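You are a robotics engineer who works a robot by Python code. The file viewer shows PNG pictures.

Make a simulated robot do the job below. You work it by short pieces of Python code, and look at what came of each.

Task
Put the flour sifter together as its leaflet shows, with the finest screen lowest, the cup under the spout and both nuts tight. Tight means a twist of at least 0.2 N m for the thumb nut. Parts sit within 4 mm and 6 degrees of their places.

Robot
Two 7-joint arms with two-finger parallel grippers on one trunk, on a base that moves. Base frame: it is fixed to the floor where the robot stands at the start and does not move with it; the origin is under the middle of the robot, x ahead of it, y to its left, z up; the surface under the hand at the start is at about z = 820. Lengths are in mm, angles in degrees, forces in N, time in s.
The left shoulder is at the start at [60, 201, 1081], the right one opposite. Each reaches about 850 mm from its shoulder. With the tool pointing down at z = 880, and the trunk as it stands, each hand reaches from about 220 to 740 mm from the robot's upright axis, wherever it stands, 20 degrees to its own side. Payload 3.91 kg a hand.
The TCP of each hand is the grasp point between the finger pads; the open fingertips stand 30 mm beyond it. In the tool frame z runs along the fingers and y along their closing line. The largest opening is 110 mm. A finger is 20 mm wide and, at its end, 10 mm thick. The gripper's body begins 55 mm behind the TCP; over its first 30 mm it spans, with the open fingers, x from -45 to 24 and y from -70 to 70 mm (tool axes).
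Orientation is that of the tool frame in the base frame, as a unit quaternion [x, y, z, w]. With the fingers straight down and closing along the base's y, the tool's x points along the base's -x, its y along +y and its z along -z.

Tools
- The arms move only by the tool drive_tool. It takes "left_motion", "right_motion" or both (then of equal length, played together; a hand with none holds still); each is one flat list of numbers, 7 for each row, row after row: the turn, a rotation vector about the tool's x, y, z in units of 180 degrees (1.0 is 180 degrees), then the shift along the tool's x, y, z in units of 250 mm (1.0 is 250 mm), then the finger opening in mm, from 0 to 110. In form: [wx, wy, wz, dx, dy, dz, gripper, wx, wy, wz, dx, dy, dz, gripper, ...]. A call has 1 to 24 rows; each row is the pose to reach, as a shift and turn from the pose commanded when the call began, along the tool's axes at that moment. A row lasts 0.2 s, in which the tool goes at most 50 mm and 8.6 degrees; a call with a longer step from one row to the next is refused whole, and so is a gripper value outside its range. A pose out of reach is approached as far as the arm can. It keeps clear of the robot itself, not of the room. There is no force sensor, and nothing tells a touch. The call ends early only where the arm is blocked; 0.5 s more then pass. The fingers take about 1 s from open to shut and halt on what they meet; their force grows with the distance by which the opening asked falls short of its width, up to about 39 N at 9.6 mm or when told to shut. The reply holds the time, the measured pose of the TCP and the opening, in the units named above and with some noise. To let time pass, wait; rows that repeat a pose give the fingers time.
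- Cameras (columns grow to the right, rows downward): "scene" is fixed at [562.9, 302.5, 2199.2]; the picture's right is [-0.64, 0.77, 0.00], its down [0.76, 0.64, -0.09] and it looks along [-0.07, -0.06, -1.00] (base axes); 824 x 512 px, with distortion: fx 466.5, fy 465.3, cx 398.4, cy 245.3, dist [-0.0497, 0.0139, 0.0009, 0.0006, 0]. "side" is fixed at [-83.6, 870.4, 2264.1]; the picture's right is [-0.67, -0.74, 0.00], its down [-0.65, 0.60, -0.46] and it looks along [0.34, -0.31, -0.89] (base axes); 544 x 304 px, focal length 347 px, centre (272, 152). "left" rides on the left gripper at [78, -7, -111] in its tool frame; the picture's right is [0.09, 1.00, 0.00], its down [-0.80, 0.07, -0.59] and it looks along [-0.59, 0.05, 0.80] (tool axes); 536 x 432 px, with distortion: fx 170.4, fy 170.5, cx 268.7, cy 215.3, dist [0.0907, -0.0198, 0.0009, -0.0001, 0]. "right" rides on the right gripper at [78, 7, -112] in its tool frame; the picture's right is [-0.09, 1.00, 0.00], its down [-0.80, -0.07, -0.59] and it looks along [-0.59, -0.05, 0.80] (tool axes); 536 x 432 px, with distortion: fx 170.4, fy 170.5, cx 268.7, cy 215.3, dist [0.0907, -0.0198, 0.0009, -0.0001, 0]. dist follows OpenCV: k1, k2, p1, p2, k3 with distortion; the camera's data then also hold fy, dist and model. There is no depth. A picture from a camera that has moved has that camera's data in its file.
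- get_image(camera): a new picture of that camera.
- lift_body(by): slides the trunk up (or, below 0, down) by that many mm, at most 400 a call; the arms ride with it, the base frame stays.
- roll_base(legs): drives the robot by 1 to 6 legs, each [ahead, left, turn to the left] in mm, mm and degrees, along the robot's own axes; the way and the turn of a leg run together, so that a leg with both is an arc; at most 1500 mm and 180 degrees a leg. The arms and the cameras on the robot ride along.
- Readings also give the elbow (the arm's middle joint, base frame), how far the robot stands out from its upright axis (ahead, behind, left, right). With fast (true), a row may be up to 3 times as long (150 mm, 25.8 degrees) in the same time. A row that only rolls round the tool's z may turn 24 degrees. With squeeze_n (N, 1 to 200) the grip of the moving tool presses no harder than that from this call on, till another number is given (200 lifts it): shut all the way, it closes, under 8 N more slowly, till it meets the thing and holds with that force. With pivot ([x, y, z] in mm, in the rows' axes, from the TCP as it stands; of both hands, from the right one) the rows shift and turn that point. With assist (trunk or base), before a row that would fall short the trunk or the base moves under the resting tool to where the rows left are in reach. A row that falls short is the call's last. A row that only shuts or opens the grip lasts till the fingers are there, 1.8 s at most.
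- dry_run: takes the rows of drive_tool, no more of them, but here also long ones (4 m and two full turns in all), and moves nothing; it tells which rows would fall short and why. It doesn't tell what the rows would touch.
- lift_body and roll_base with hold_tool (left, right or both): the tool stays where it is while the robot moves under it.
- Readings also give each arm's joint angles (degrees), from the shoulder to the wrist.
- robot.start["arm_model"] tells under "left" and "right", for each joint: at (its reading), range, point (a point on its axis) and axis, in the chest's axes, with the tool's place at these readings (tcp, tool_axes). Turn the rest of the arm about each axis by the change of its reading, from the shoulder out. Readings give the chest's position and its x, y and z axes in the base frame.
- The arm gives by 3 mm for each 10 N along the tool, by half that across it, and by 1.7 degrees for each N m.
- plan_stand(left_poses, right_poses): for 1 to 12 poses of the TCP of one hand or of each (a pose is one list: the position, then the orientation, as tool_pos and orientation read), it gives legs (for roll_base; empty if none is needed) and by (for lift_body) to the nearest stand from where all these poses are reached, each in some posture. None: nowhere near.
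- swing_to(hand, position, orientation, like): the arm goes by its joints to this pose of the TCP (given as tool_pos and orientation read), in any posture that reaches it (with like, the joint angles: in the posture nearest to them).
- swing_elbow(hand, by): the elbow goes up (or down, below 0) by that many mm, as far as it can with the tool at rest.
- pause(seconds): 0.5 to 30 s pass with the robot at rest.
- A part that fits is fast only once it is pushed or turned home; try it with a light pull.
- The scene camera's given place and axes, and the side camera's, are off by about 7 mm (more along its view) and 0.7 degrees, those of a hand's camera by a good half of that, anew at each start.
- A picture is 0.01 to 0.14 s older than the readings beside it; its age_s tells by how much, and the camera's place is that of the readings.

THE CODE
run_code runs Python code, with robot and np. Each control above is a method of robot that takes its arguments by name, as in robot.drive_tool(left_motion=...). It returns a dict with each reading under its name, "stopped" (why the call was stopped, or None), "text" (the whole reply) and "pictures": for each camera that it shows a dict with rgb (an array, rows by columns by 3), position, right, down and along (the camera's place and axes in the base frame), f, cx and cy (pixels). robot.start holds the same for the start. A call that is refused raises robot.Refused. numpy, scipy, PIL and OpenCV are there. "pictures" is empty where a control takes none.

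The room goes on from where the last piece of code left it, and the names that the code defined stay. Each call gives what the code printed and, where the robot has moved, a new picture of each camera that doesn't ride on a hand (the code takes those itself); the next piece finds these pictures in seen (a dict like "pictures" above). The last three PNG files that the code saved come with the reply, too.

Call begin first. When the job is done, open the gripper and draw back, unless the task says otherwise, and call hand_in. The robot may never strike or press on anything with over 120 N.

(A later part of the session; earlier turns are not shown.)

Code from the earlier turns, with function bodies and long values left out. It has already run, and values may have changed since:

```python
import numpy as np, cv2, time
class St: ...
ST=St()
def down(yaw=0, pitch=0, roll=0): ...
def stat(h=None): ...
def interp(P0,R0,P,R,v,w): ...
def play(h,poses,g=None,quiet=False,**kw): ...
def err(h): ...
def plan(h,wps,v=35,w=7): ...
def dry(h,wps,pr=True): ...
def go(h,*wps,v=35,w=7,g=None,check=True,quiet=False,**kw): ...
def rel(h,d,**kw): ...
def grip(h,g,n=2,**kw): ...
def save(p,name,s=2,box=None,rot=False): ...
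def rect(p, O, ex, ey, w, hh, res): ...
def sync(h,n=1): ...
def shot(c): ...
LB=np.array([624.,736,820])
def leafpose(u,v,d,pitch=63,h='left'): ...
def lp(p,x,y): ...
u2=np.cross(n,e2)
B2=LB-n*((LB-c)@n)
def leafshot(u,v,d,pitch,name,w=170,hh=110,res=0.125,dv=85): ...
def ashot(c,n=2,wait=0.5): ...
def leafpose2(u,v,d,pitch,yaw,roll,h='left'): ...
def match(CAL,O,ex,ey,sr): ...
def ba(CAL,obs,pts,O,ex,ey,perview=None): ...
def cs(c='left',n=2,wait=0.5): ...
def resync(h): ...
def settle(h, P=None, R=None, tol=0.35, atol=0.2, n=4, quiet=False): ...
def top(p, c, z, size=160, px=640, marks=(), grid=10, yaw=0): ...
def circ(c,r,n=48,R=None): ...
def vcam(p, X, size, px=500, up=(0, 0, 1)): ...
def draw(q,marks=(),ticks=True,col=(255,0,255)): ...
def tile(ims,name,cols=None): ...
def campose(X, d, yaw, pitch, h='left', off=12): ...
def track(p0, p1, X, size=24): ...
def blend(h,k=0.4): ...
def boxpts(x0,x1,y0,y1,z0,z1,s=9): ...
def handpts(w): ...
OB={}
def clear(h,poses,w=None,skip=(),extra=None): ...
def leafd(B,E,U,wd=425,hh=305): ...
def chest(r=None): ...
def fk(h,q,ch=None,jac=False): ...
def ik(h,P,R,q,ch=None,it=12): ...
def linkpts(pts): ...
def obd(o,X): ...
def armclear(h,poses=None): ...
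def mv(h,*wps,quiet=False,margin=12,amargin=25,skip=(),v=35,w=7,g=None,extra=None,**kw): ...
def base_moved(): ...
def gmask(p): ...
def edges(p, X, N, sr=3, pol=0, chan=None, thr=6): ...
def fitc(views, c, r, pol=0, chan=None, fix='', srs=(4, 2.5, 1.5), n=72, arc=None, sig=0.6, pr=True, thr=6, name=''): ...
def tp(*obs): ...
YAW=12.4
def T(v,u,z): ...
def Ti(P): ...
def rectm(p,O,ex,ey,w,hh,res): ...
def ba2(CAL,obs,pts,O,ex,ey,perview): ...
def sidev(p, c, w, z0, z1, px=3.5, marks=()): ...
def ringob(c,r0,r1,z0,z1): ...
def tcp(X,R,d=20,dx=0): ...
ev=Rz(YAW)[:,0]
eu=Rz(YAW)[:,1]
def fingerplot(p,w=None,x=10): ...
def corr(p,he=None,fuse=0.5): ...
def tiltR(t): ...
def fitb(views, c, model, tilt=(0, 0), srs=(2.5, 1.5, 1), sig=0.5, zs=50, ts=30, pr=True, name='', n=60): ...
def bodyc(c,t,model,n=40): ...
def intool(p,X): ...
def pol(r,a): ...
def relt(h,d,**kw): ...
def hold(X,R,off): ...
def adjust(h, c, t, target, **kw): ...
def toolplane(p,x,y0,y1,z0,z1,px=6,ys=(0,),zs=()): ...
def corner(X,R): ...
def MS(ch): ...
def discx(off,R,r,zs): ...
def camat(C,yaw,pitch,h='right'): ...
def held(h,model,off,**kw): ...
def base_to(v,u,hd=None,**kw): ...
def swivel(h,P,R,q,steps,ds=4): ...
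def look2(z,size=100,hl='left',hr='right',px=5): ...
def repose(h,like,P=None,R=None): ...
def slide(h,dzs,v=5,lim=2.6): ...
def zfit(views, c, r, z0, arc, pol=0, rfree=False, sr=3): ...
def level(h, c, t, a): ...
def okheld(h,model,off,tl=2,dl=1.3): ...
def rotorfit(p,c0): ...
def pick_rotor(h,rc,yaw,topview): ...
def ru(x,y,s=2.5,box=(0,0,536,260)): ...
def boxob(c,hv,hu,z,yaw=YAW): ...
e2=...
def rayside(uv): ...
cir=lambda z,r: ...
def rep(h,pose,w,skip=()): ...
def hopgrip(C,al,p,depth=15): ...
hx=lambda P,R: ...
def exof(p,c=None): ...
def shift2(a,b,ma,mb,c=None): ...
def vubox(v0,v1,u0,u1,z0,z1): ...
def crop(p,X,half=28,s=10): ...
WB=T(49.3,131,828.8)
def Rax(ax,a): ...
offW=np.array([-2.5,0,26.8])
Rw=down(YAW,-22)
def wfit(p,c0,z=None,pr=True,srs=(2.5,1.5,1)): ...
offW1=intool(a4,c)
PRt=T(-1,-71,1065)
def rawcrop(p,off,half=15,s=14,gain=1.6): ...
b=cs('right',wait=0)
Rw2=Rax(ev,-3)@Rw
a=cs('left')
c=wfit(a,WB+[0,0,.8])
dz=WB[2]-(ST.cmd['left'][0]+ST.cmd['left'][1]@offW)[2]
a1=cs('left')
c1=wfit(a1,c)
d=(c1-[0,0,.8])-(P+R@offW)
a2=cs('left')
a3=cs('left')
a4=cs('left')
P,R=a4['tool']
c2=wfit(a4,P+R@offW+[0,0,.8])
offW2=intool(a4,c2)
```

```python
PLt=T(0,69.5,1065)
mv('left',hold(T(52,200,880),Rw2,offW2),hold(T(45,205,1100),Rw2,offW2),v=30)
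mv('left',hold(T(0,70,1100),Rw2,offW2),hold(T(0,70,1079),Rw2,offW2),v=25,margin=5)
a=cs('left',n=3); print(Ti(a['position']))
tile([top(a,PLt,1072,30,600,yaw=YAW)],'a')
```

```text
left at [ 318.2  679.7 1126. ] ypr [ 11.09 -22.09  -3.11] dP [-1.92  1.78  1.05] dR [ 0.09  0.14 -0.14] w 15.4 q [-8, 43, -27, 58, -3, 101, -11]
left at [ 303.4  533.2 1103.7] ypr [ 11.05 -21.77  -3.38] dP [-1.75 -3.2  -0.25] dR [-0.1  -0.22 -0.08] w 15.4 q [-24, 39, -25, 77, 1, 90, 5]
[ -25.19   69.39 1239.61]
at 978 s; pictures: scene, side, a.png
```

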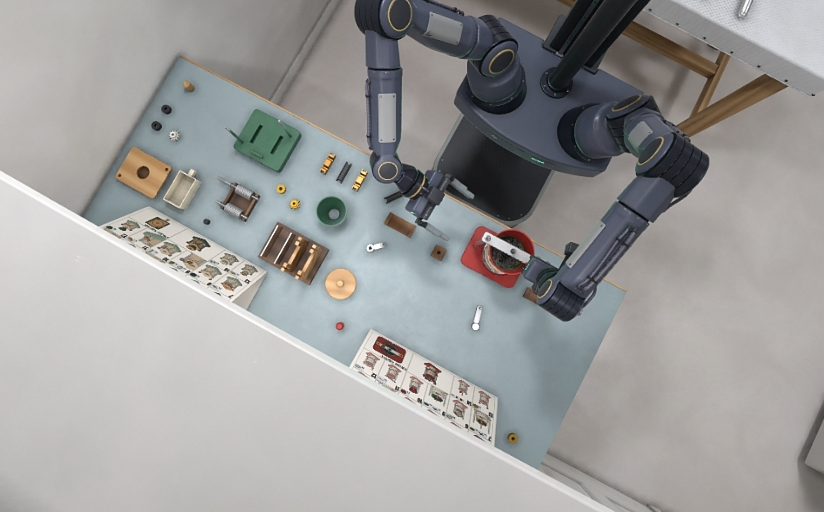

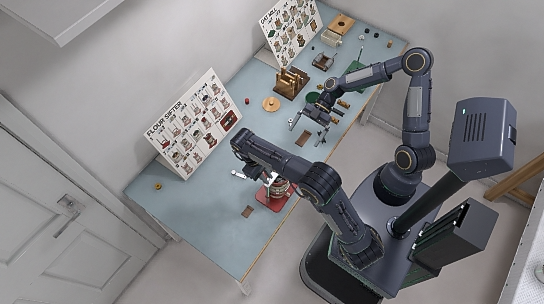

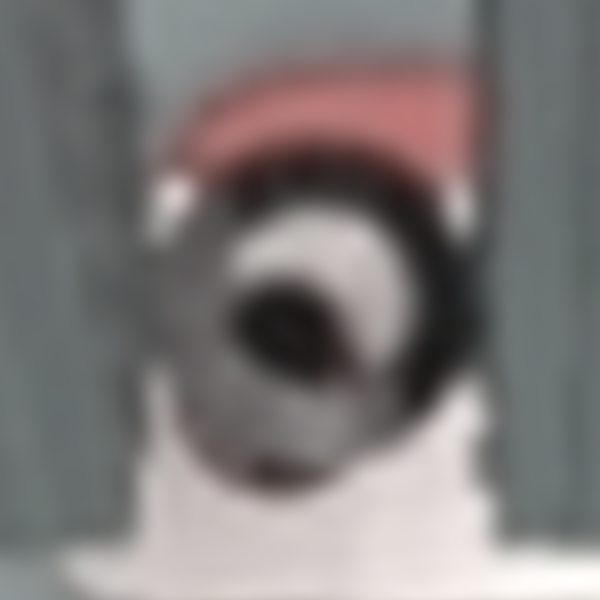

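```python
rel('left',-0.3*ev+1.8*eu+[0,0,-10],v=3)
a=cs('left',n=3); print(Ti(a['position']))
tile([top(a,PLt,1066,30,600,yaw=YAW)],'a')
```

```text
left at [ 305.9  535.8 1094.9] ypr [ 11.05 -21.77  -3.38] dP [ 2.13 -1.02  1.05] dR [-0.06 -0.13 -0.05] w 15.4 q [-24, 40, -25, 78, 1, 88, 5]
[ -23.69   71.17 1230.21]
at 979 s; pictures: scene, side, a.png
```

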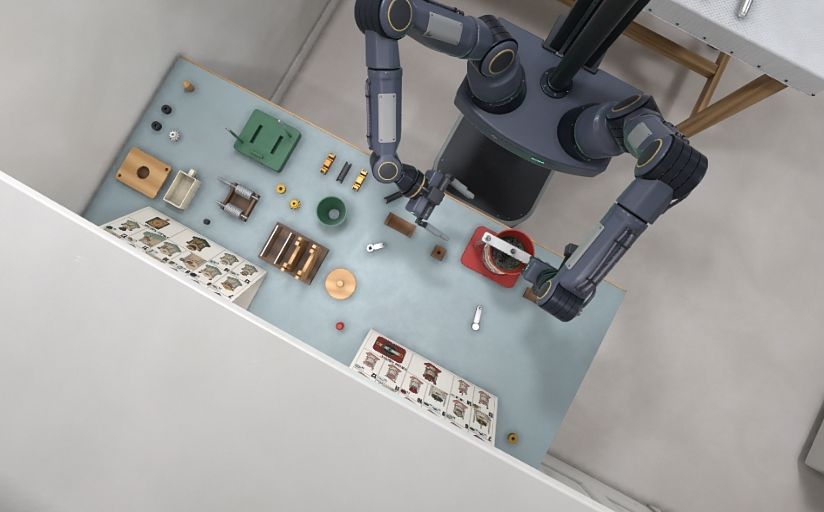

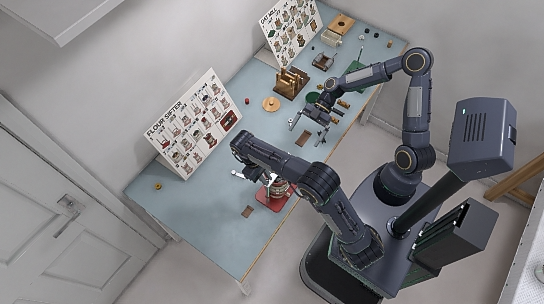

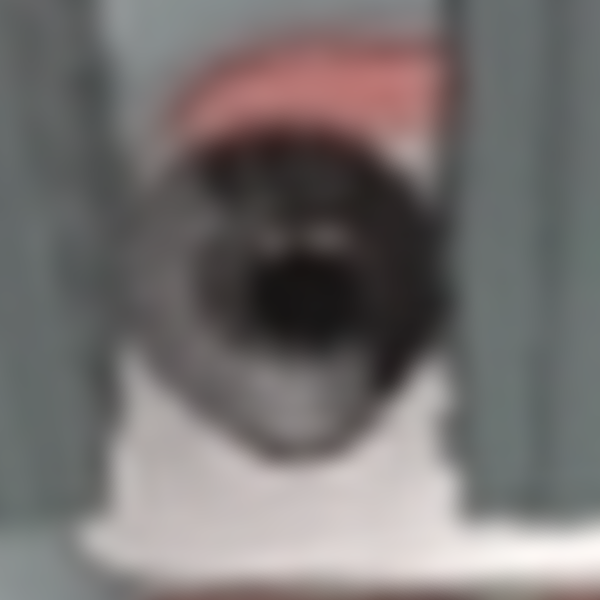

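```python
def gam(im,g=0.55): return (255*(im/255.)**g).astype(np.uint8)
rel('left',-0.55*ev-0.7*eu+[0,0,-1],v=1.5)
a1=cs('left',n=4)
tile([gam(top(p,PLt,1066,30,600,yaw=YAW)) for p in (a,a1)],'a')
```

```text
left at [ 304.4  537.2 1093. ] ypr [ 11.04 -21.75  -3.38] dP [1.01 1.19 0.15] dR [-0.05 -0.15 -0.06] w 15.4 q [-24, 40, -25, 78, 1, 88, 5]
at 980 s; pictures: scene, side, a.png
```

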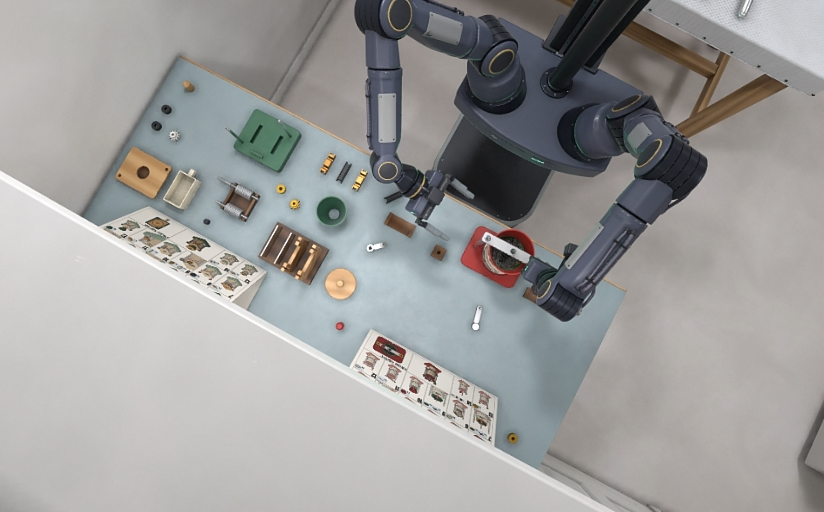

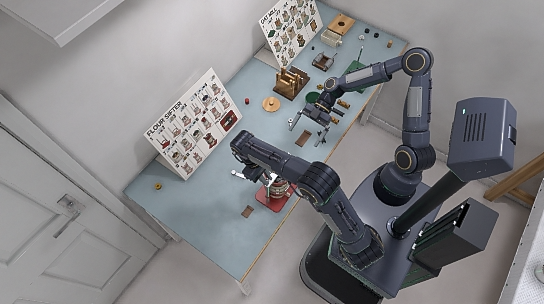

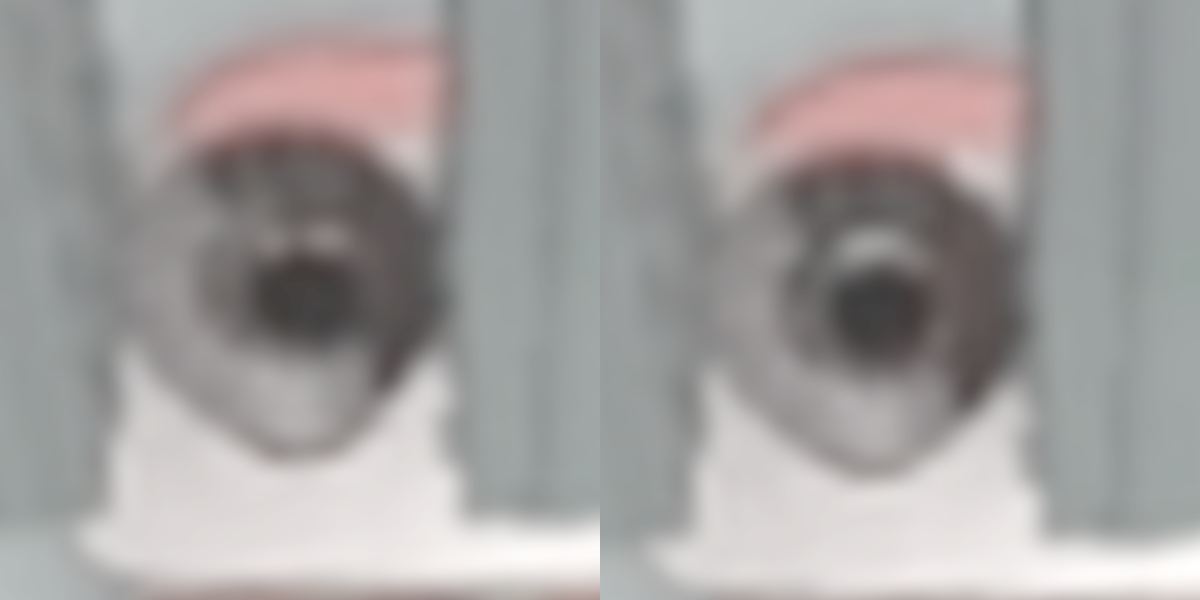

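```python
rel('left',-0.15*ev-0.7*eu+[0,0,-0.5],v=1.5)
a2=cs('left',n=4)
tile([gam(top(p,PLt,1066,30,600,yaw=YAW)) for p in (a1,a2)],'a')
```

```text
left at [ 305.   534.6 1093.2] ypr [ 11.04 -21.75  -3.38] dP [ 1.61 -0.7   0.85] dR [-0.05 -0.15 -0.06] w 15.4 q [-24, 40, -25, 78, 1, 88, 5]
at 981 s; pictures: scene, side, a.png
```

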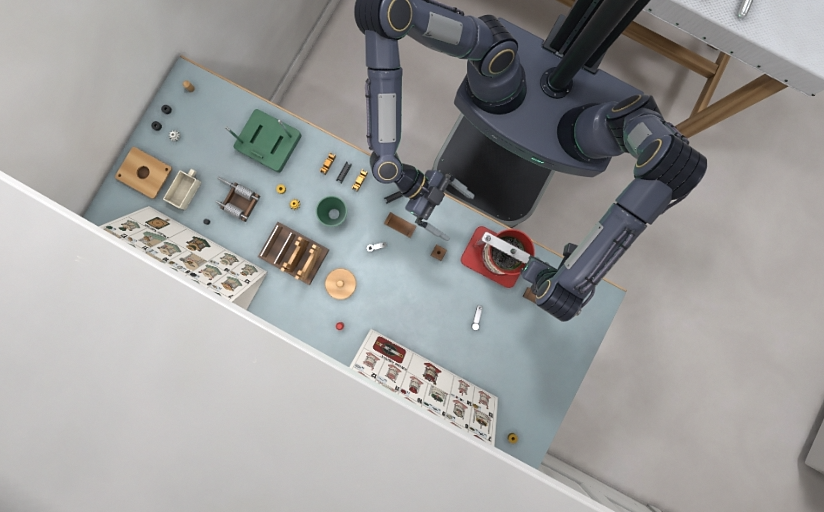

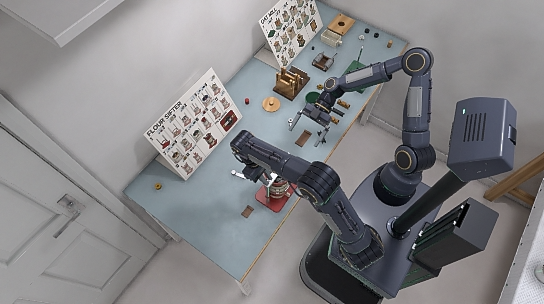

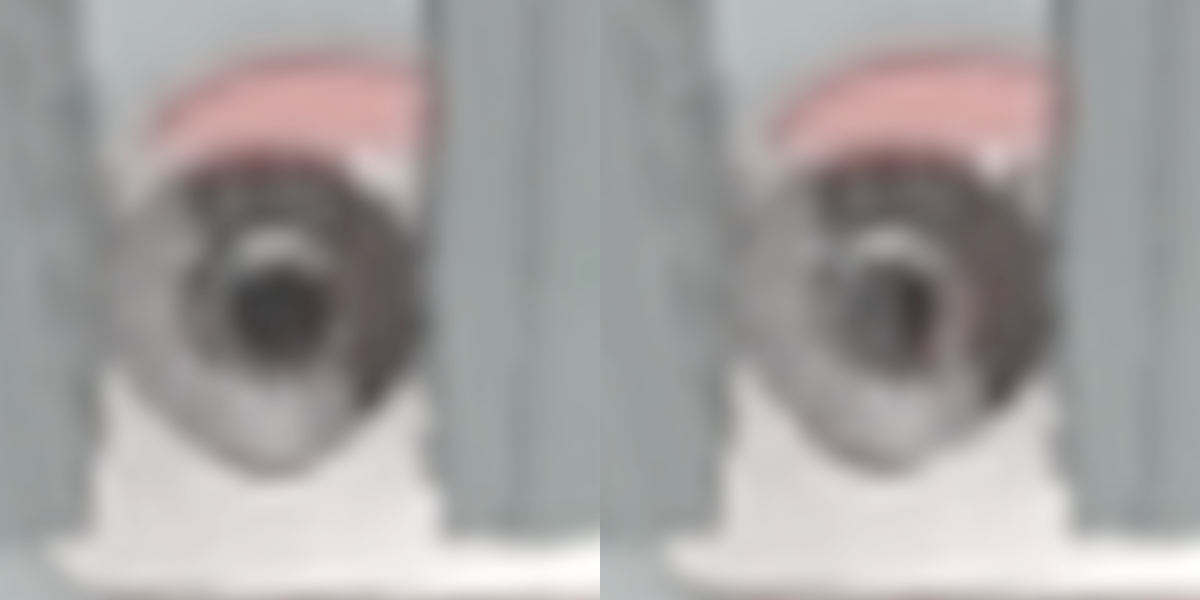

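```python
rel('left',-0.25*ev+0.1*eu+[0,0,-1],v=1.5)
rel('left',[0,0,-3.5],v=1)
a3=cs('left',n=3)
rel('left',[0,0,-3],v=1.5)
a4=cs('left',n=3)
tile([gam(rawcrop(p,offW2,13,14,1)) for p in (a2,a3,a4)],'a')
```

```text
left at [ 303.4  534.3 1091.9] ypr [ 11.05 -21.77  -3.38] dP [ 0.28 -1.04  0.55] dR [-0.06 -0.13 -0.05] w 15.4 q [-24, 40, -25, 78, 1, 88, 5]
left at [ 304.5  535.6 1089.6] ypr [ 11.05 -21.99  -3.36] dP [1.38 0.26 1.75] dR [-0.08  0.09 -0.06] w 15.4 q [-24, 40, -25, 78, 1, 87, 5]
left at [ 304.5  534.8 1084.8] ypr [ 11.17 -22.    -3.34] dP [ 1.38 -0.54 -0.05] dR [-0.06  0.1   0.05] w 15.4 q [-24, 40, -25, 78, 1, 87, 5]
at 985 s; pictures: scene, side, a.png
```

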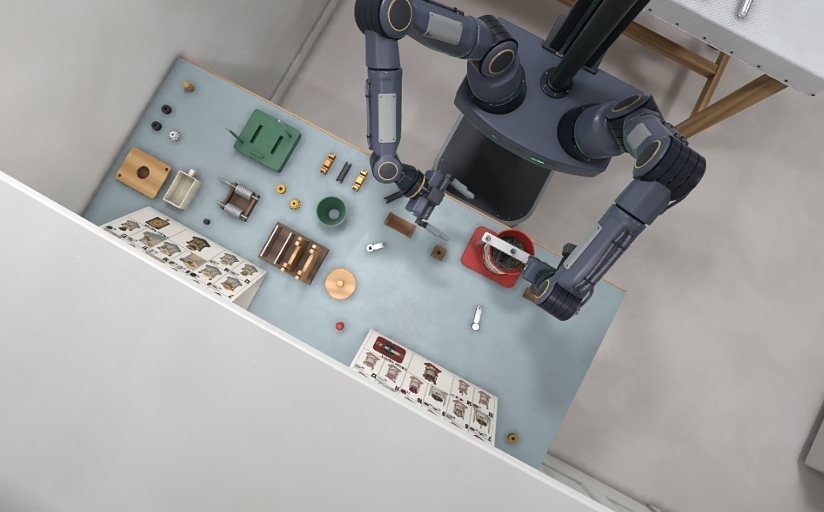

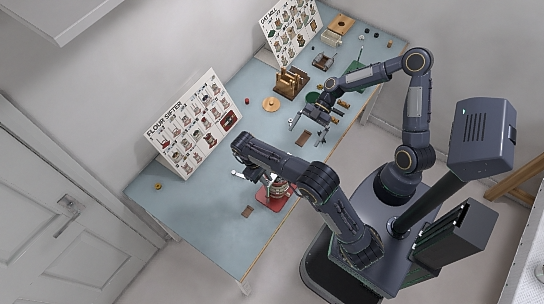

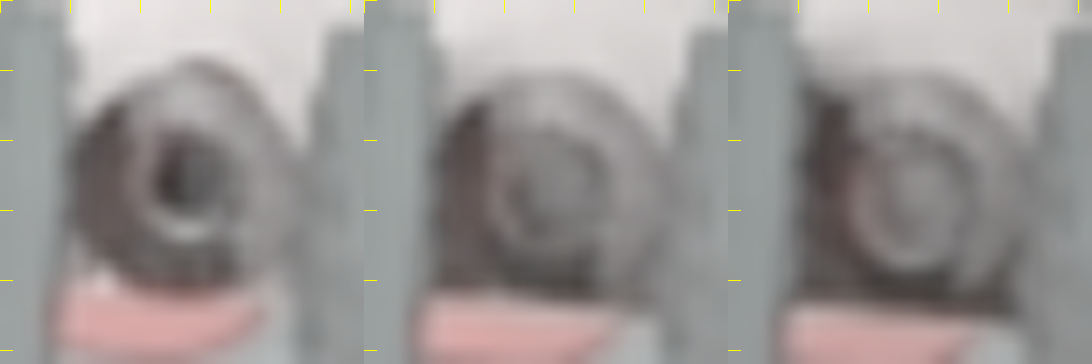

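```python
rel('left',[0,0,-6.5],v=2)
grip('left',26)
rel('left',[0,0,40],v=8)
a4=cs('left',n=3); b=cs('right',wait=0)
tile([top(a4,T(0,0,0),1046,200,600,yaw=YAW),top(a4,PLt,1046,40,600,yaw=YAW)],'a')
```

```text
left at [ 304.   535.  1079.3] ypr [ 11.17 -22.    -3.34] dP [ 0.88 -0.34  0.95] dR [-0.06  0.1   0.05] w 15.4 q [-23, 41, -25, 79, 1, 86, 4]
left at [ 302.9  535.  1079.8] ypr [ 11.05 -21.99  -3.36] dP [-0.22 -0.34  1.45] dR [-0.08  0.09 -0.06] w 26.2 q [-23, 41, -25, 79, 1, 86, 4]
left at [ 305.5  536.1 1118.1] ypr [ 11.07 -21.87  -3.25] dP [ 2.38  0.76 -0.25] dR [ 0.04 -0.01 -0.08] w 26.2 q [-24, 38, -25, 75, 0, 92, 5]
at 989 s; pictures: scene, side, a.png
```

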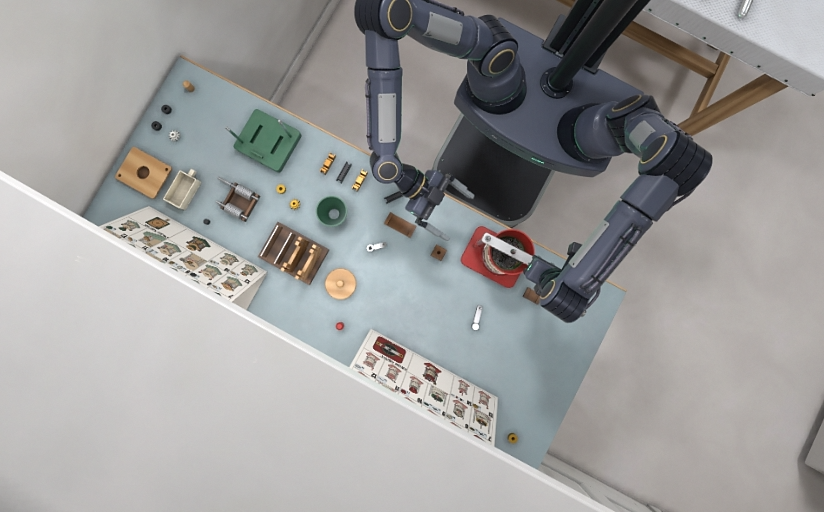

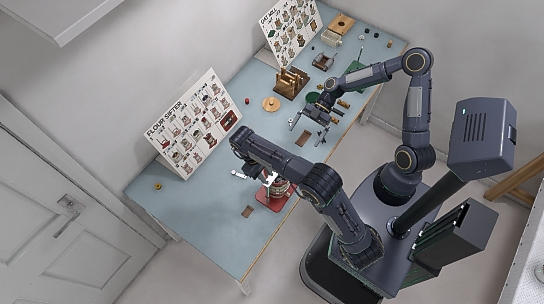

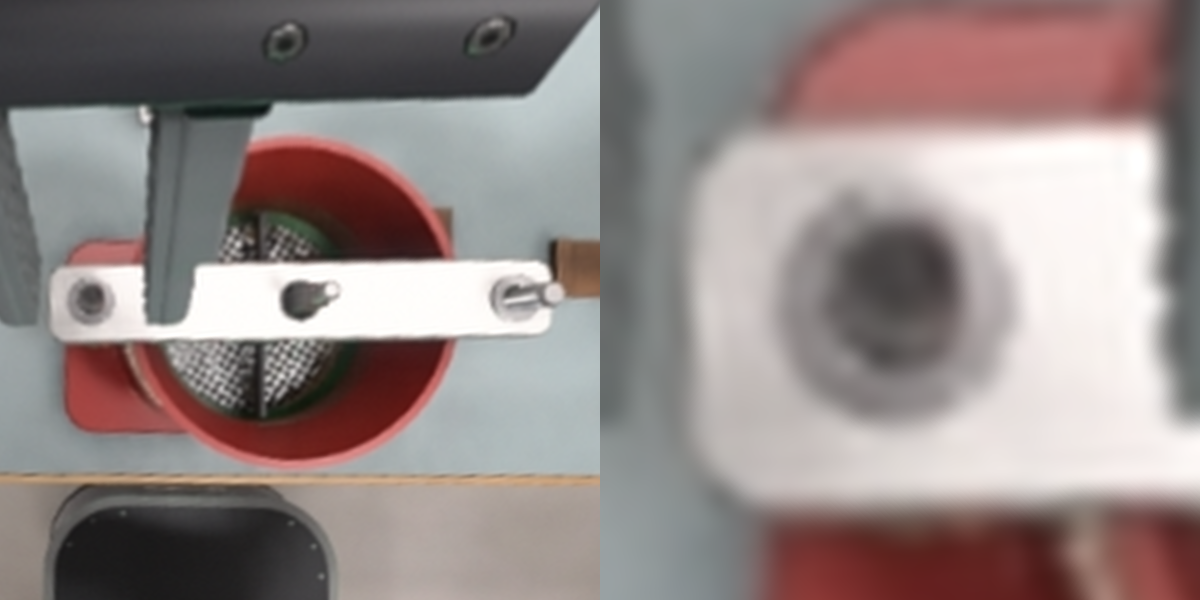

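```python
grip('left',40,n=1,squeeze_n=200)
mv('left',(T(0,150,1200),down(YAW,20)))
mv('right',(T(-60,-330,1200),down(YAW+50,35)),g=45)
base_to(-330,50)
print(Ti([686,838,820]), OB['nut1'])
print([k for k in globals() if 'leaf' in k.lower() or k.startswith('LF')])
mv('left',(T(230,150,1050),down(YAW-10,50)),g=110)
l1=cs('left'); tile([cv2.resize(l1['rgb'][::-1,::-1],None,fx=2,fy=2,interpolation=cv2.INTER_CUBIC)],'a')
```

```text
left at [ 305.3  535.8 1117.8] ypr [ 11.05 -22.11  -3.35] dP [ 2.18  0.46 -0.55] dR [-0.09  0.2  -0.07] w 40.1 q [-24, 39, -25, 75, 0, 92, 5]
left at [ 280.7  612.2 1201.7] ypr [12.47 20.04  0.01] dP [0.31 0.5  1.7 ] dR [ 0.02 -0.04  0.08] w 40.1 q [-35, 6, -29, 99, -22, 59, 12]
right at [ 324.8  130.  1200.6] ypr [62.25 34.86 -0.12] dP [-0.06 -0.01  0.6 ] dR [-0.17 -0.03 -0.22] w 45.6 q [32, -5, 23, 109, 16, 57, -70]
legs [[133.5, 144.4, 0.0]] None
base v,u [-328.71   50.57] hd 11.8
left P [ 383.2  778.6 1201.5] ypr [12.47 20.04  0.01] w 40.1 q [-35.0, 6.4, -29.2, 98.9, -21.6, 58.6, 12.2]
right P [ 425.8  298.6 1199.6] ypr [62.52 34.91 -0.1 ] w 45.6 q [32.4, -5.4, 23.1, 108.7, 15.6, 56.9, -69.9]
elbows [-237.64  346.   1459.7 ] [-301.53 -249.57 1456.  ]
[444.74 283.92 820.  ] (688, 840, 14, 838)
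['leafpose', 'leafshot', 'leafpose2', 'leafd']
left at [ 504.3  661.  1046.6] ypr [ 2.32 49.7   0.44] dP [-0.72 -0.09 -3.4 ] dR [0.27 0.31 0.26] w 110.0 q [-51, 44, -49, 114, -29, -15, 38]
at 1001 s; pictures: scene, side, a.png
```

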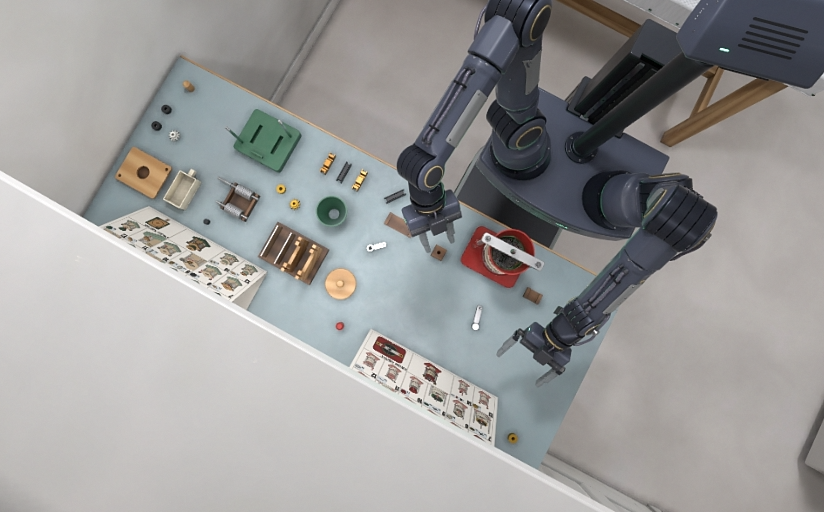

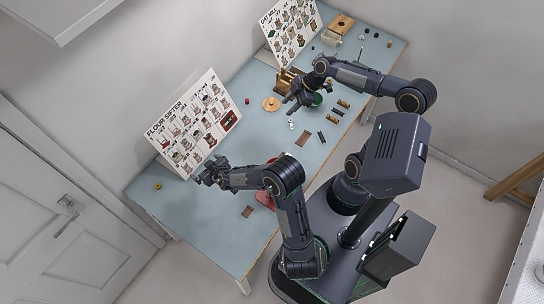

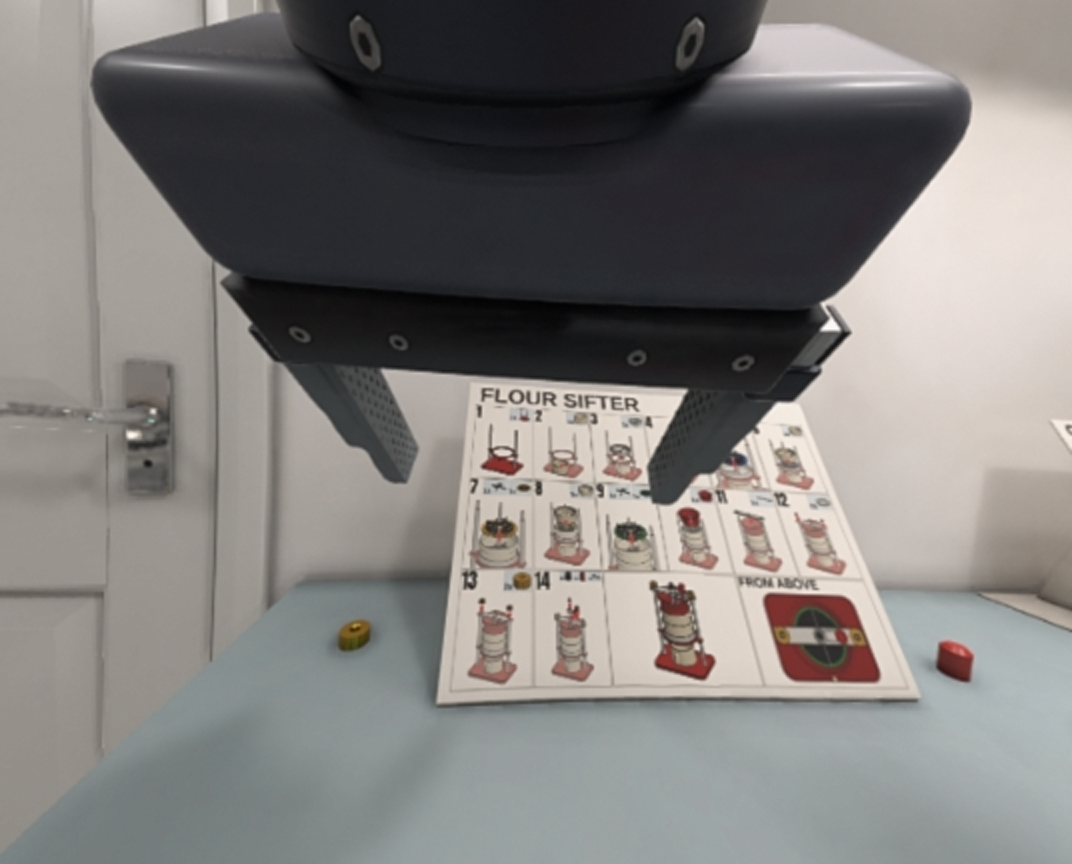

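```python
print(Ti(B2),e2,u2, Ti(LB))
X=B2+e2*95+u2*55
n=np.cross(e2,u2); n=n if n@ev<0 else -n
C=X+n*175+[0,0,10]; print(Ti(X),Ti(C))
pose=camat(C,YAW,52,'left'); rep('left',pose,110)
mv('left',pose)
l2=cs('left',n=4)
im=rect(l2,B2+u2*110+e2*0,e2,-u2,290,110,0.2); tile([im],'a')
```

```text
[371.1  197.46 815.18] [ 0.2  -0.98  0.  ] [0.47 0.1  0.88] [362.29 197.61 820.  ]
[396.08 102.27 863.8 ] [242.57 104.88 957.78]
[(16.1, 'leaf'), (81.7, 'crank2'), (99.3, 'table')] [(97, 'postL'), (104, 'funnel'), (106, 'bar')] [-38.  75. -46.  78. -15.  -6.  47.]
left at [656.9 653.7 949.9] ypr [12.49 51.98 -0.22] dP [-0.92 -1.95 -1.  ] dR [-0.13 -0.01 -0.08] w 110.0 q [-39, 75, -46, 78, -13, -7, 44]
at 1003 s; pictures: scene, side, a.png
```

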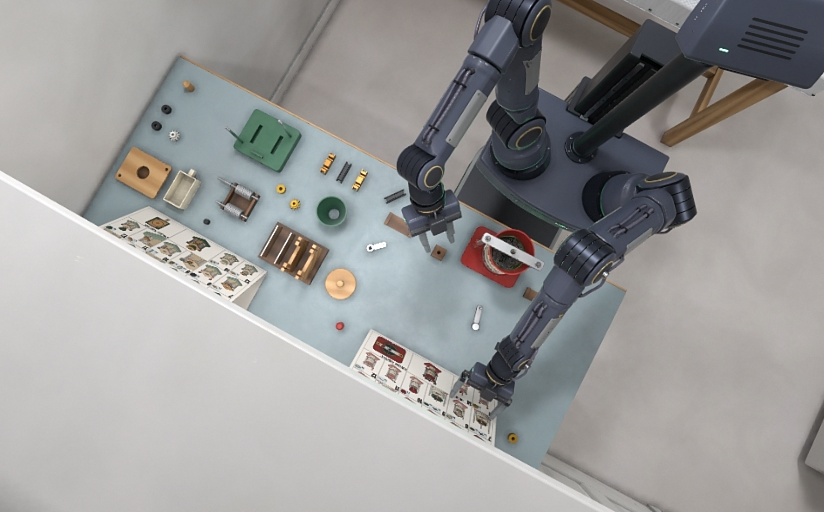

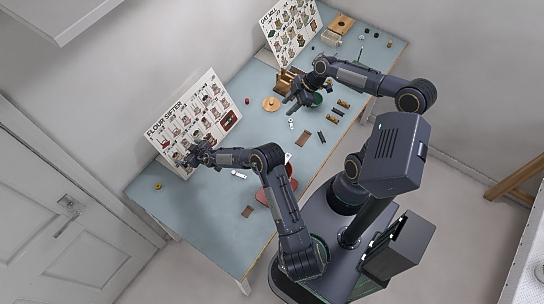

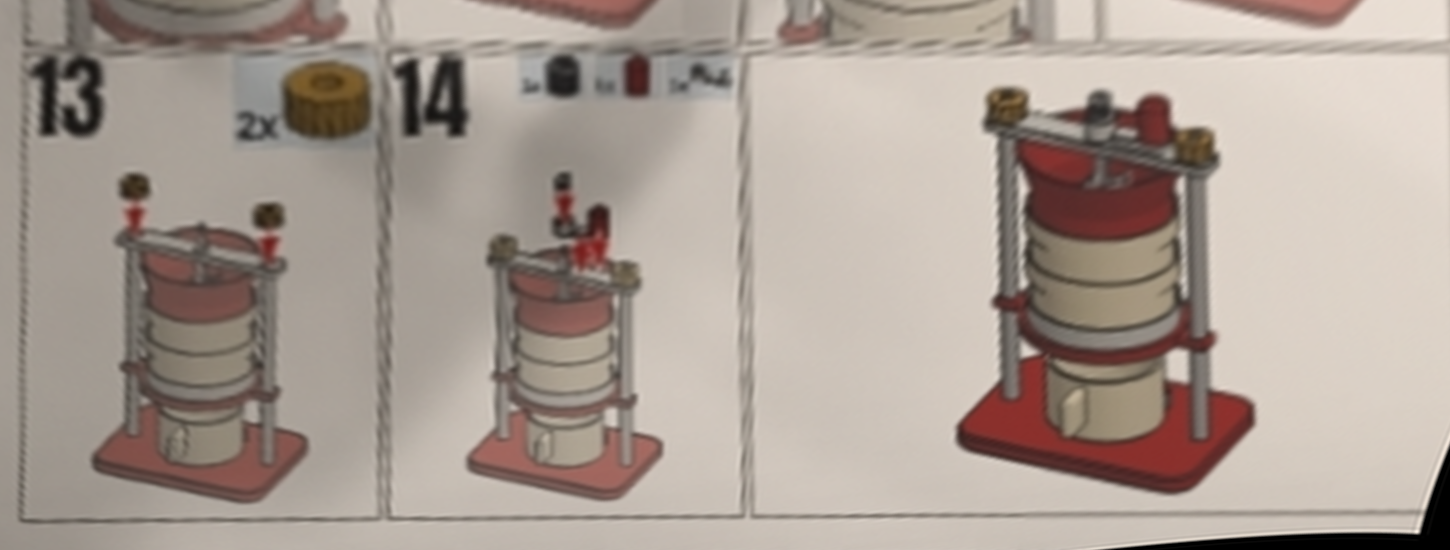

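```python
N1=T(445,284,832)
mv('left',(T(300,170,960),down(YAW,45)),(T(360,290,930),down(YAW,35)),g=60)
n1=cs('left')
mv('left',(T(420,300,900),down(YAW-5,28)),g=60)
n2=cs('left')
tile([n1['rgb'],n2['rgb']],'a'); tile([top(p,N1,832,60,480,yaw=YAW) for p in (n1,n2)]+[sidev(n1,N1,60,800,860,8)],'b')
```

```text
left at [601.8 827.  929.7] ypr [12.29 35.01 -0.02] dP [-0.13  1.26 -0.3 ] dR [-0.02 -0.01 -0.12] w 59.9 q [1, 56, -9, 76, -35, 13, 22]
left at [659.8 850.2 900.9] ypr [ 7.41 27.97  0.17] dP [1.42 1.81 0.9 ] dR [0.14 0.05 0.08] w 59.9 q [10, 70, 8, 47, -32, 35, 3]
at 1008 s; pictures: scene, side, a.png, b.png
```

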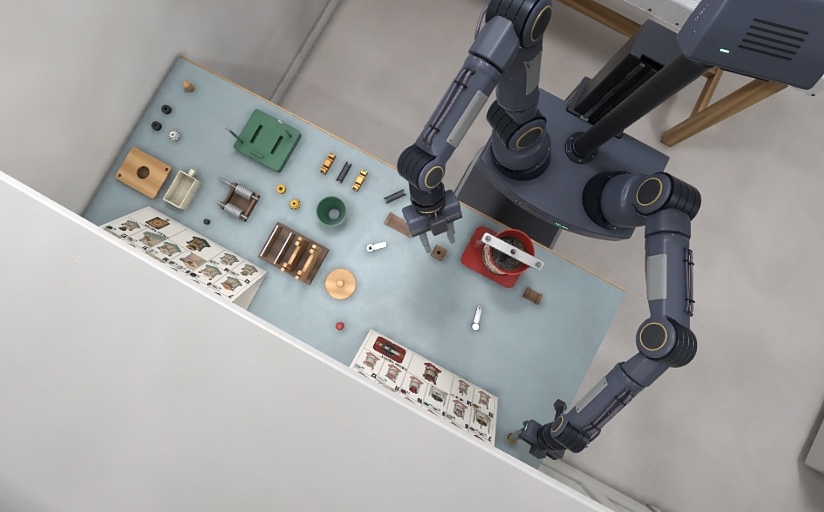

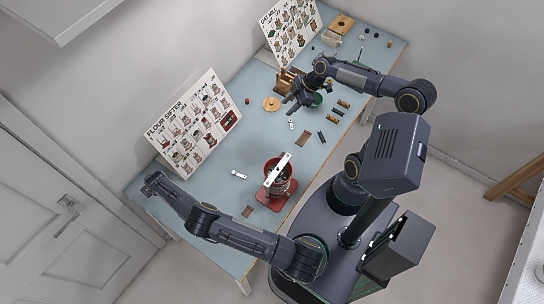

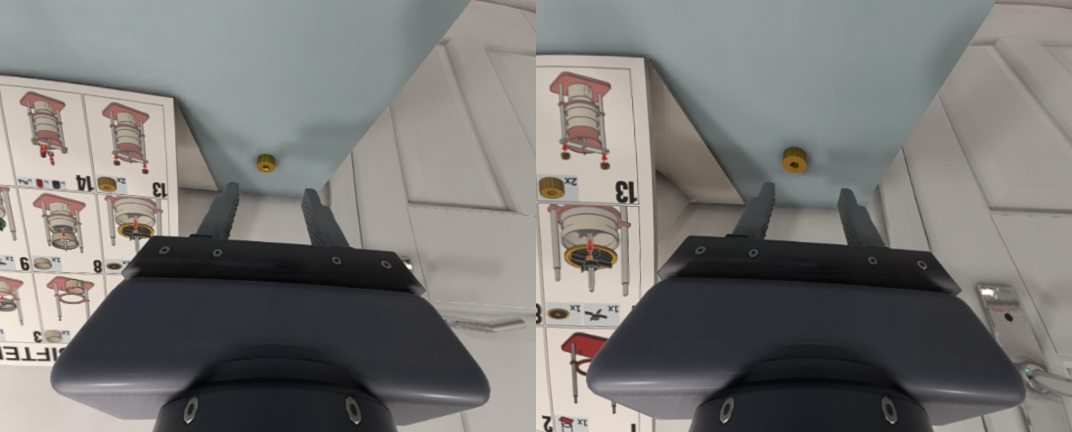

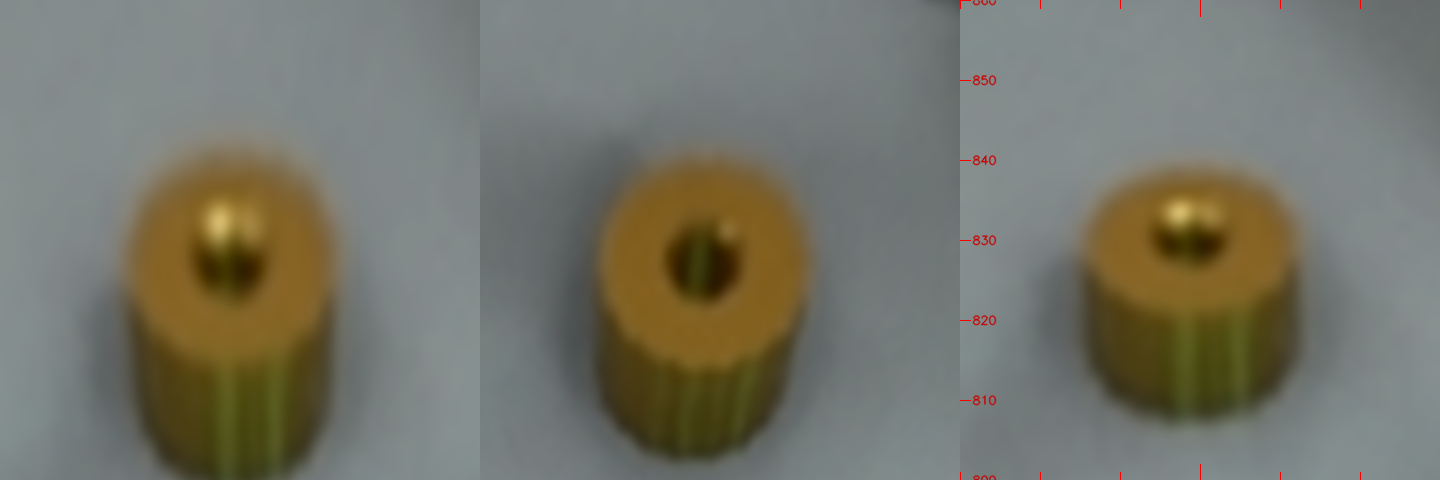

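```python
NCH=[1,0,-1]
c,r=fitc([n1,n2],T(442,285.5,833),13,pol=1,chan=NCH,arc=(80,180),srs=(3,1.5,1),n=48,sig=0.4,thr=3); print(Ti(c))
for H in (12,13,14,15,16):
    MN=[dict(r=13,pol=1,chan=NCH,arc=(80,180),thr=3),dict(r=13,dz=-H,pol=1,arc=(0,70),chan=[-1,-1,-1],thr=3)]
    c2,t=fitb([n1,n2],c,MN,ts=0.05); print(H,Ti(c2),c2[2]-H)
```

```text
c [684.76 839.26 830.73] D 26.1 n [27, 26] med 0.04 off 0.2
[443.8  285.41 830.73]
 c [681.15 838.72 833.32] tilt [-0. -0.] n 74 med 0.07
12 [440.16 285.67 833.32] 821.3214206279063
 c [684.54 839.23 830.98] tilt [-0.  0.] n 74 med 0.07
13 [443.58 285.43 830.98] 817.9849673642572
 c [687.86 839.78 828.69] tilt [-0.  0.] n 74 med 0.13
14 [446.94 285.26 828.69] 814.6948413625195
 c [690.91 840.23 826.57] tilt [-0.  0.] n 74 med 0.20
15 [450.01 285.04 826.57] 811.5739177845381
 c [694.02 840.69 824.25] tilt [-0.  0.] n 73 med 0.21
16 [453.15 284.83 824.25] 808.2451512061543
at 1008 s; pictures: none, as the robot has not moved
```

```python
MN=[dict(r=13,pol=1,chan=NCH,arc=(80,180),thr=3),dict(r=13,dz=-12.1,pol=1,arc=(0,70),chan=[-1,-1,-1],thr=3)]
def nutfit(p,c0,z=832.1):
    c,r=fitc([p],[c0[0],c0[1],z],13,pol=1,chan=NCH,arc=(60,180),fix='zr',srs=(3,1.5,1),n=48,sig=0.4,thr=3,pr=False); return np.array(c)
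N1=T(442,285.5,832.1); Rn=down(YAW,28); offN=np.array([5,0,27.5])
mv('left',hold(N1+[0,0,14],Rn,offN),g=44,skip=('nut1',),margin=8)
a=cs('left'); c=nutfit(a,N1); print(Ti(c)); P,R=a['tool']; d=(c-[0,0,6])-(P+R@offN); print(d)
dz=826.3-(ST.cmd['left'][0]+ST.cmd['left'][1]@offN)[2]
rel('left',[d[0],d[1],dz],v=4)
grip('left',0,n=1,squeeze_n=25)
rel('left',[0,0,25],v=6)
a1=cs('left'); OB.pop('nut1',None)
NP=T(150,235,826.3)
mv('left',hold(T(300,270,880),Rn,offN),hold(NP+[0,0,20],Rn,offN),margin=8)
a2=cs('left')
tile([a['rgb'],a2['rgb']],'a')
```

```text
left at [676.3 838.9 874.6] ypr [12.69 28.17 -0.11] dP [1.62 1.77 1.87] dR [-0.06 -0.19  0.24] w 43.8 q [8, 76, 4, 41, -32, 35, 10]
[443.63 286.57 832.1 ]
[  0.49  -1.05 -21.71]
left at [676.5 836.3 854. ] ypr [12.69 28.17 -0.11] dP [ 0.68 -0.48  1.08] dR [-0.03 -0.11  0.15] w 43.8 q [8, 79, 4, 40, -32, 34, 10]
left at [676.4 836.1 854. ] ypr [12.45 27.92 -0.14] dP [ 0.58 -0.68  1.08] dR [-0.12  0.13 -0.11] w 25.9 q [8, 79, 4, 39, -32, 34, 10]
left at [676.2 836.6 878.5] ypr [12.45 27.92 -0.14] dP [ 0.38 -0.18  0.58] dR [-0.12  0.13 -0.11] w 25.9 q [8, 76, 6, 41, -34, 36, 11]
left at [399.9 724.5 875.1] ypr [12.53 28.08  0.06] dP [-0.44 -0.6   2.17] dR [ 0.07 -0.06  0.16] w 25.9 q [-31, 58, -41, 121, -28, -20, 39]
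at 1019 s; pictures: scene, side, a.png
```

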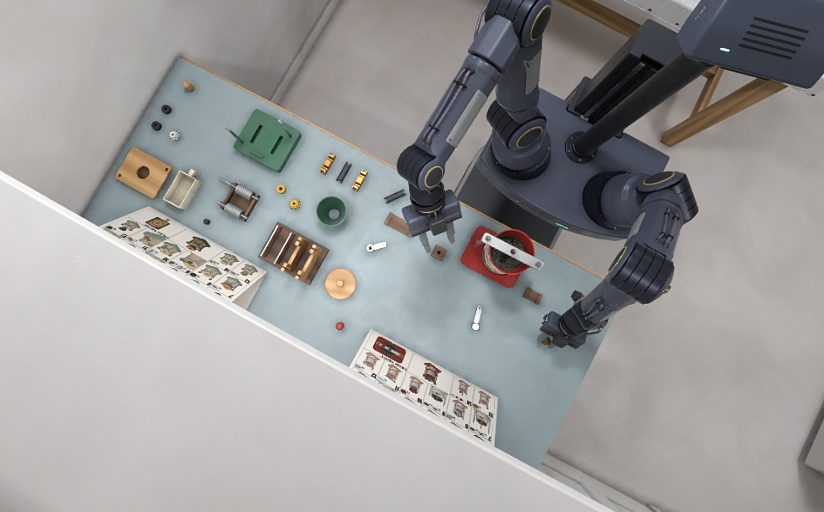

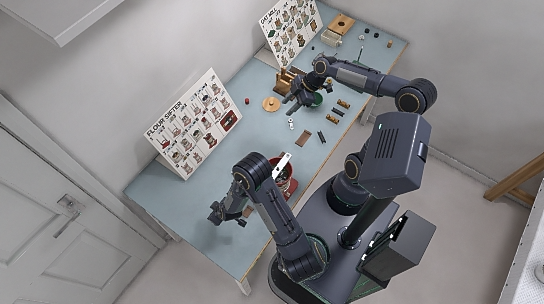

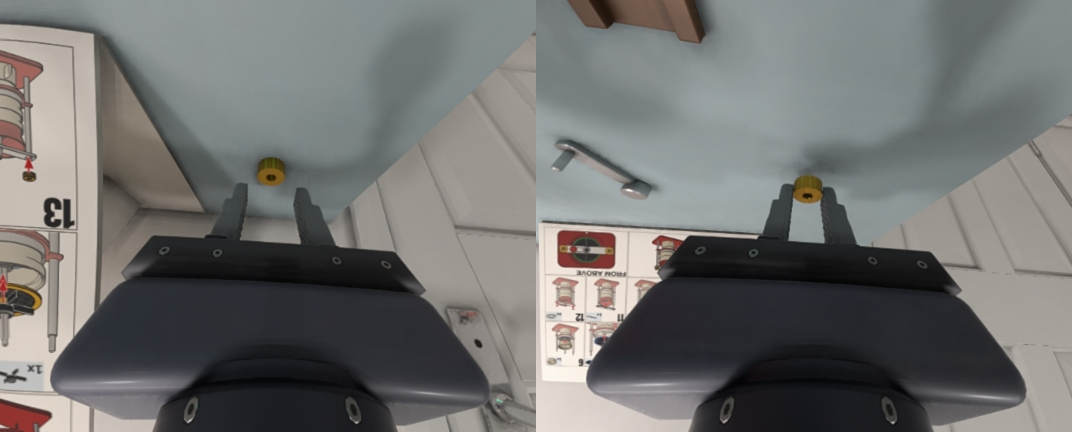

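```python
dz=826.2-(ST.cmd['left'][0]+ST.cmd['left'][1]@offN)[2]
rel('left',[0,0,dz+4],v=6); rel('left',[0,0,-4.3],v=2)
grip('left',44)
rel('left',[0,0,25],v=10)
Rv=down(YAW,0); offV=np.array([0,0,20.0])   # nut's top centre in the tool frame
NT=np.array([NP[0],NP[1],832.1])
mv('left',hold(NT+[0,0,20],Rv,offV),margin=6)
a=cs('left',n=3); c=nutfit(a,NT); print(Ti(c),intool(a,c))
mv('left',hold(NT+[0,0,20],down(YAW-90,0),offV),margin=6)
b=cs('left',n=3); c2=nutfit(b,NT); print(Ti(c2),intool(b,c2))
c3,r=fitc([a,b],c,13,pol=1,chan=NCH,arc=(60,180),srs=(2,1),n=48,sig=0.4,thr=3); print(Ti(c3))
tile([top(p,c,832.1,50,400,yaw=YAW,marks=[c]) for p in (a,b)],'a')
```

```text
left at [400.3 725.6 858.9] ypr [12.66 28.08  0.03] dP [0.14 0.74 2.08] dR [ 0.01 -0.04  0.21] w 25.9 q [-30, 62, -40, 120, -26, -22, 38]
left at [399.7 725.2 854.9] ypr [12.57 28.07 -0.06] dP [-0.46  0.34  2.38] dR [-0.07 -0.05  0.07] w 25.9 q [-30, 63, -40, 120, -26, -23, 38]
left at [400.3 724.6 851.9] ypr [12.17 27.94  0.05] dP [ 0.14 -0.26 -0.62] dR [-0.    0.1  -0.27] w 44.0 q [-30, 63, -40, 120, -26, -23, 38]
left at [400.  725.2 876.6] ypr [12.27 27.95  0.14] dP [-0.16  0.34 -0.92] dR [ 0.08  0.11 -0.13] w 44.0 q [-31, 58, -40, 121, -28, -19, 38]
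left at [408.3 728.1 870.7] ypr [12.29  0.1  -0.13] dP [-0.34  1.17 -1.4 ] dR [-0.1  -0.13 -0.11] w 44.0 q [-1, 51, -3, 100, -33, 34, 28]
[148.9  236.24 832.1 ] [ 0.92 -0.68 39.19]
left at [408.7 726.5 872.6] ypr [-77.91   0.09   0.07] dP [ 0.06 -0.43  0.5 ] dR [-0.07 -0.09 -0.31] w 44.0 q [12, 52, 15, 100, -53, 42, -48]
[149.9  233.71 832.1 ] [-1.48 -0.77 41.04]
 c [407.53 727.29 833.53] D 26.3 n [32, 32] med 0.11 off 0.8
[149.   235.59 833.53]
at 1030 s; pictures: scene, side, a.png
```

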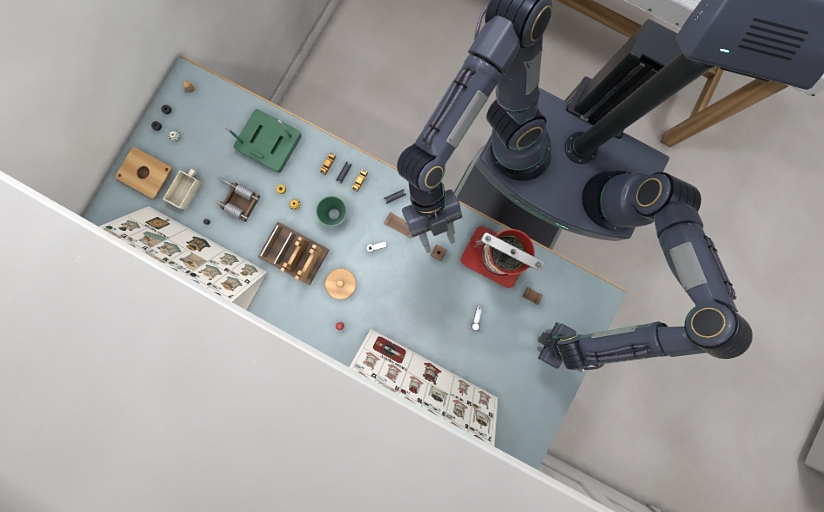

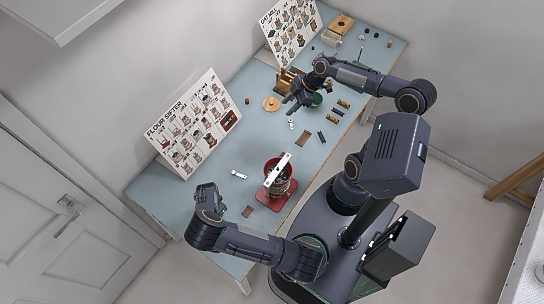

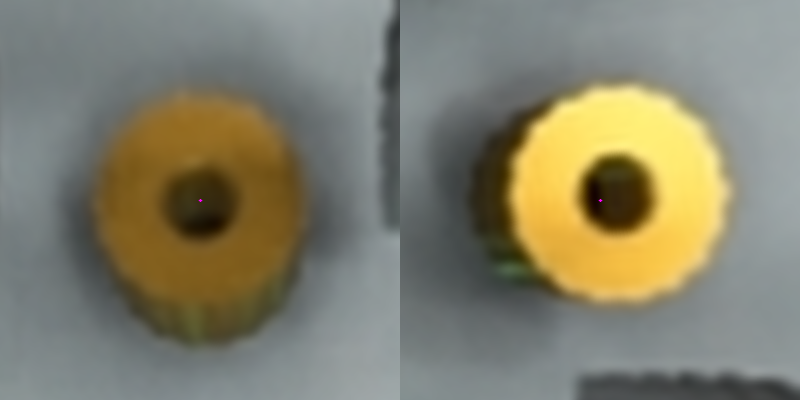

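```python
P,R=ST.cmd['left']; P=P-0.8*ev-0.7*eu; P[2]=852.5
go('left',(P,R),v=5)
grip('left',0,n=1,squeeze_n=15); grip('left',38,n=1)
go('left',(P,Rv),w=8)
grip('left',0,n=1,squeeze_n=25)
a=cs('left',n=3); c=nutfit(a,NT); print(Ti(c),intool(a,c))
rel('left',[0,0,30],v=8)
a1=cs('left',n=3); P1,R1=a1['tool']; c1=nutfit(a1,P1,z=P1[2]-20.4); offV1=intool(a1,c1); print(offV1)
tile([top(a,c,832.1,50,400,yaw=YAW,marks=[c]),top(a1,c1,c1[2],50,400,yaw=YAW,marks=[c1])],'a')
```

```text
left at [407.3 727.4 853.4] ypr [-77.91   0.09   0.07] dP [-0.73  1.5   0.9 ] dR [-0.04 -0.05 -0.19] w 44.0 q [12, 54, 14, 99, -54, 39, -47]
left at [407.5 727.3 853.8] ypr [-77.82  -0.11  -0.23] dP [-0.53  1.4   1.3 ] dR [ 0.08  0.29 -0.1 ] w 26.4 q [12, 54, 14, 99, -54, 40, -48]
left at [408.4 726.3 851.6] ypr [-77.82  -0.14  -0.56] dP [ 0.37  0.4  -0.9 ] dR [ 0.05  0.61 -0.1 ] w 38.3 q [12, 55, 14, 99, -54, 40, -48]
left at [407.3 726.4 852.1] ypr [12.52 -0.1   0.13] dP [-0.73  0.5  -0.4 ] dR [0.1  0.13 0.12] w 38.3 q [-2, 54, -5, 99, -32, 31, 28]
left at [406.7 726.7 852.8] ypr [12.63 -0.13 -0.1 ] dP [-1.33  0.8   0.3 ] dR [-0.13  0.1   0.23] w 25.9 q [-2, 53, -5, 99, -32, 31, 27]
[149.9  235.57 832.1 ] [-1.66  0.2  20.2 ]
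left at [406.6 727.5 882.6] ypr [12.63 -0.14 -0.22] dP [-1.43  1.6   0.1 ] dR [-0.24  0.09  0.23] w 25.9 q [-2, 49, -4, 100, -30, 35, 26]
[-1.59  0.23 20.4 ]
at 1040 s; pictures: scene, side, a.png
```

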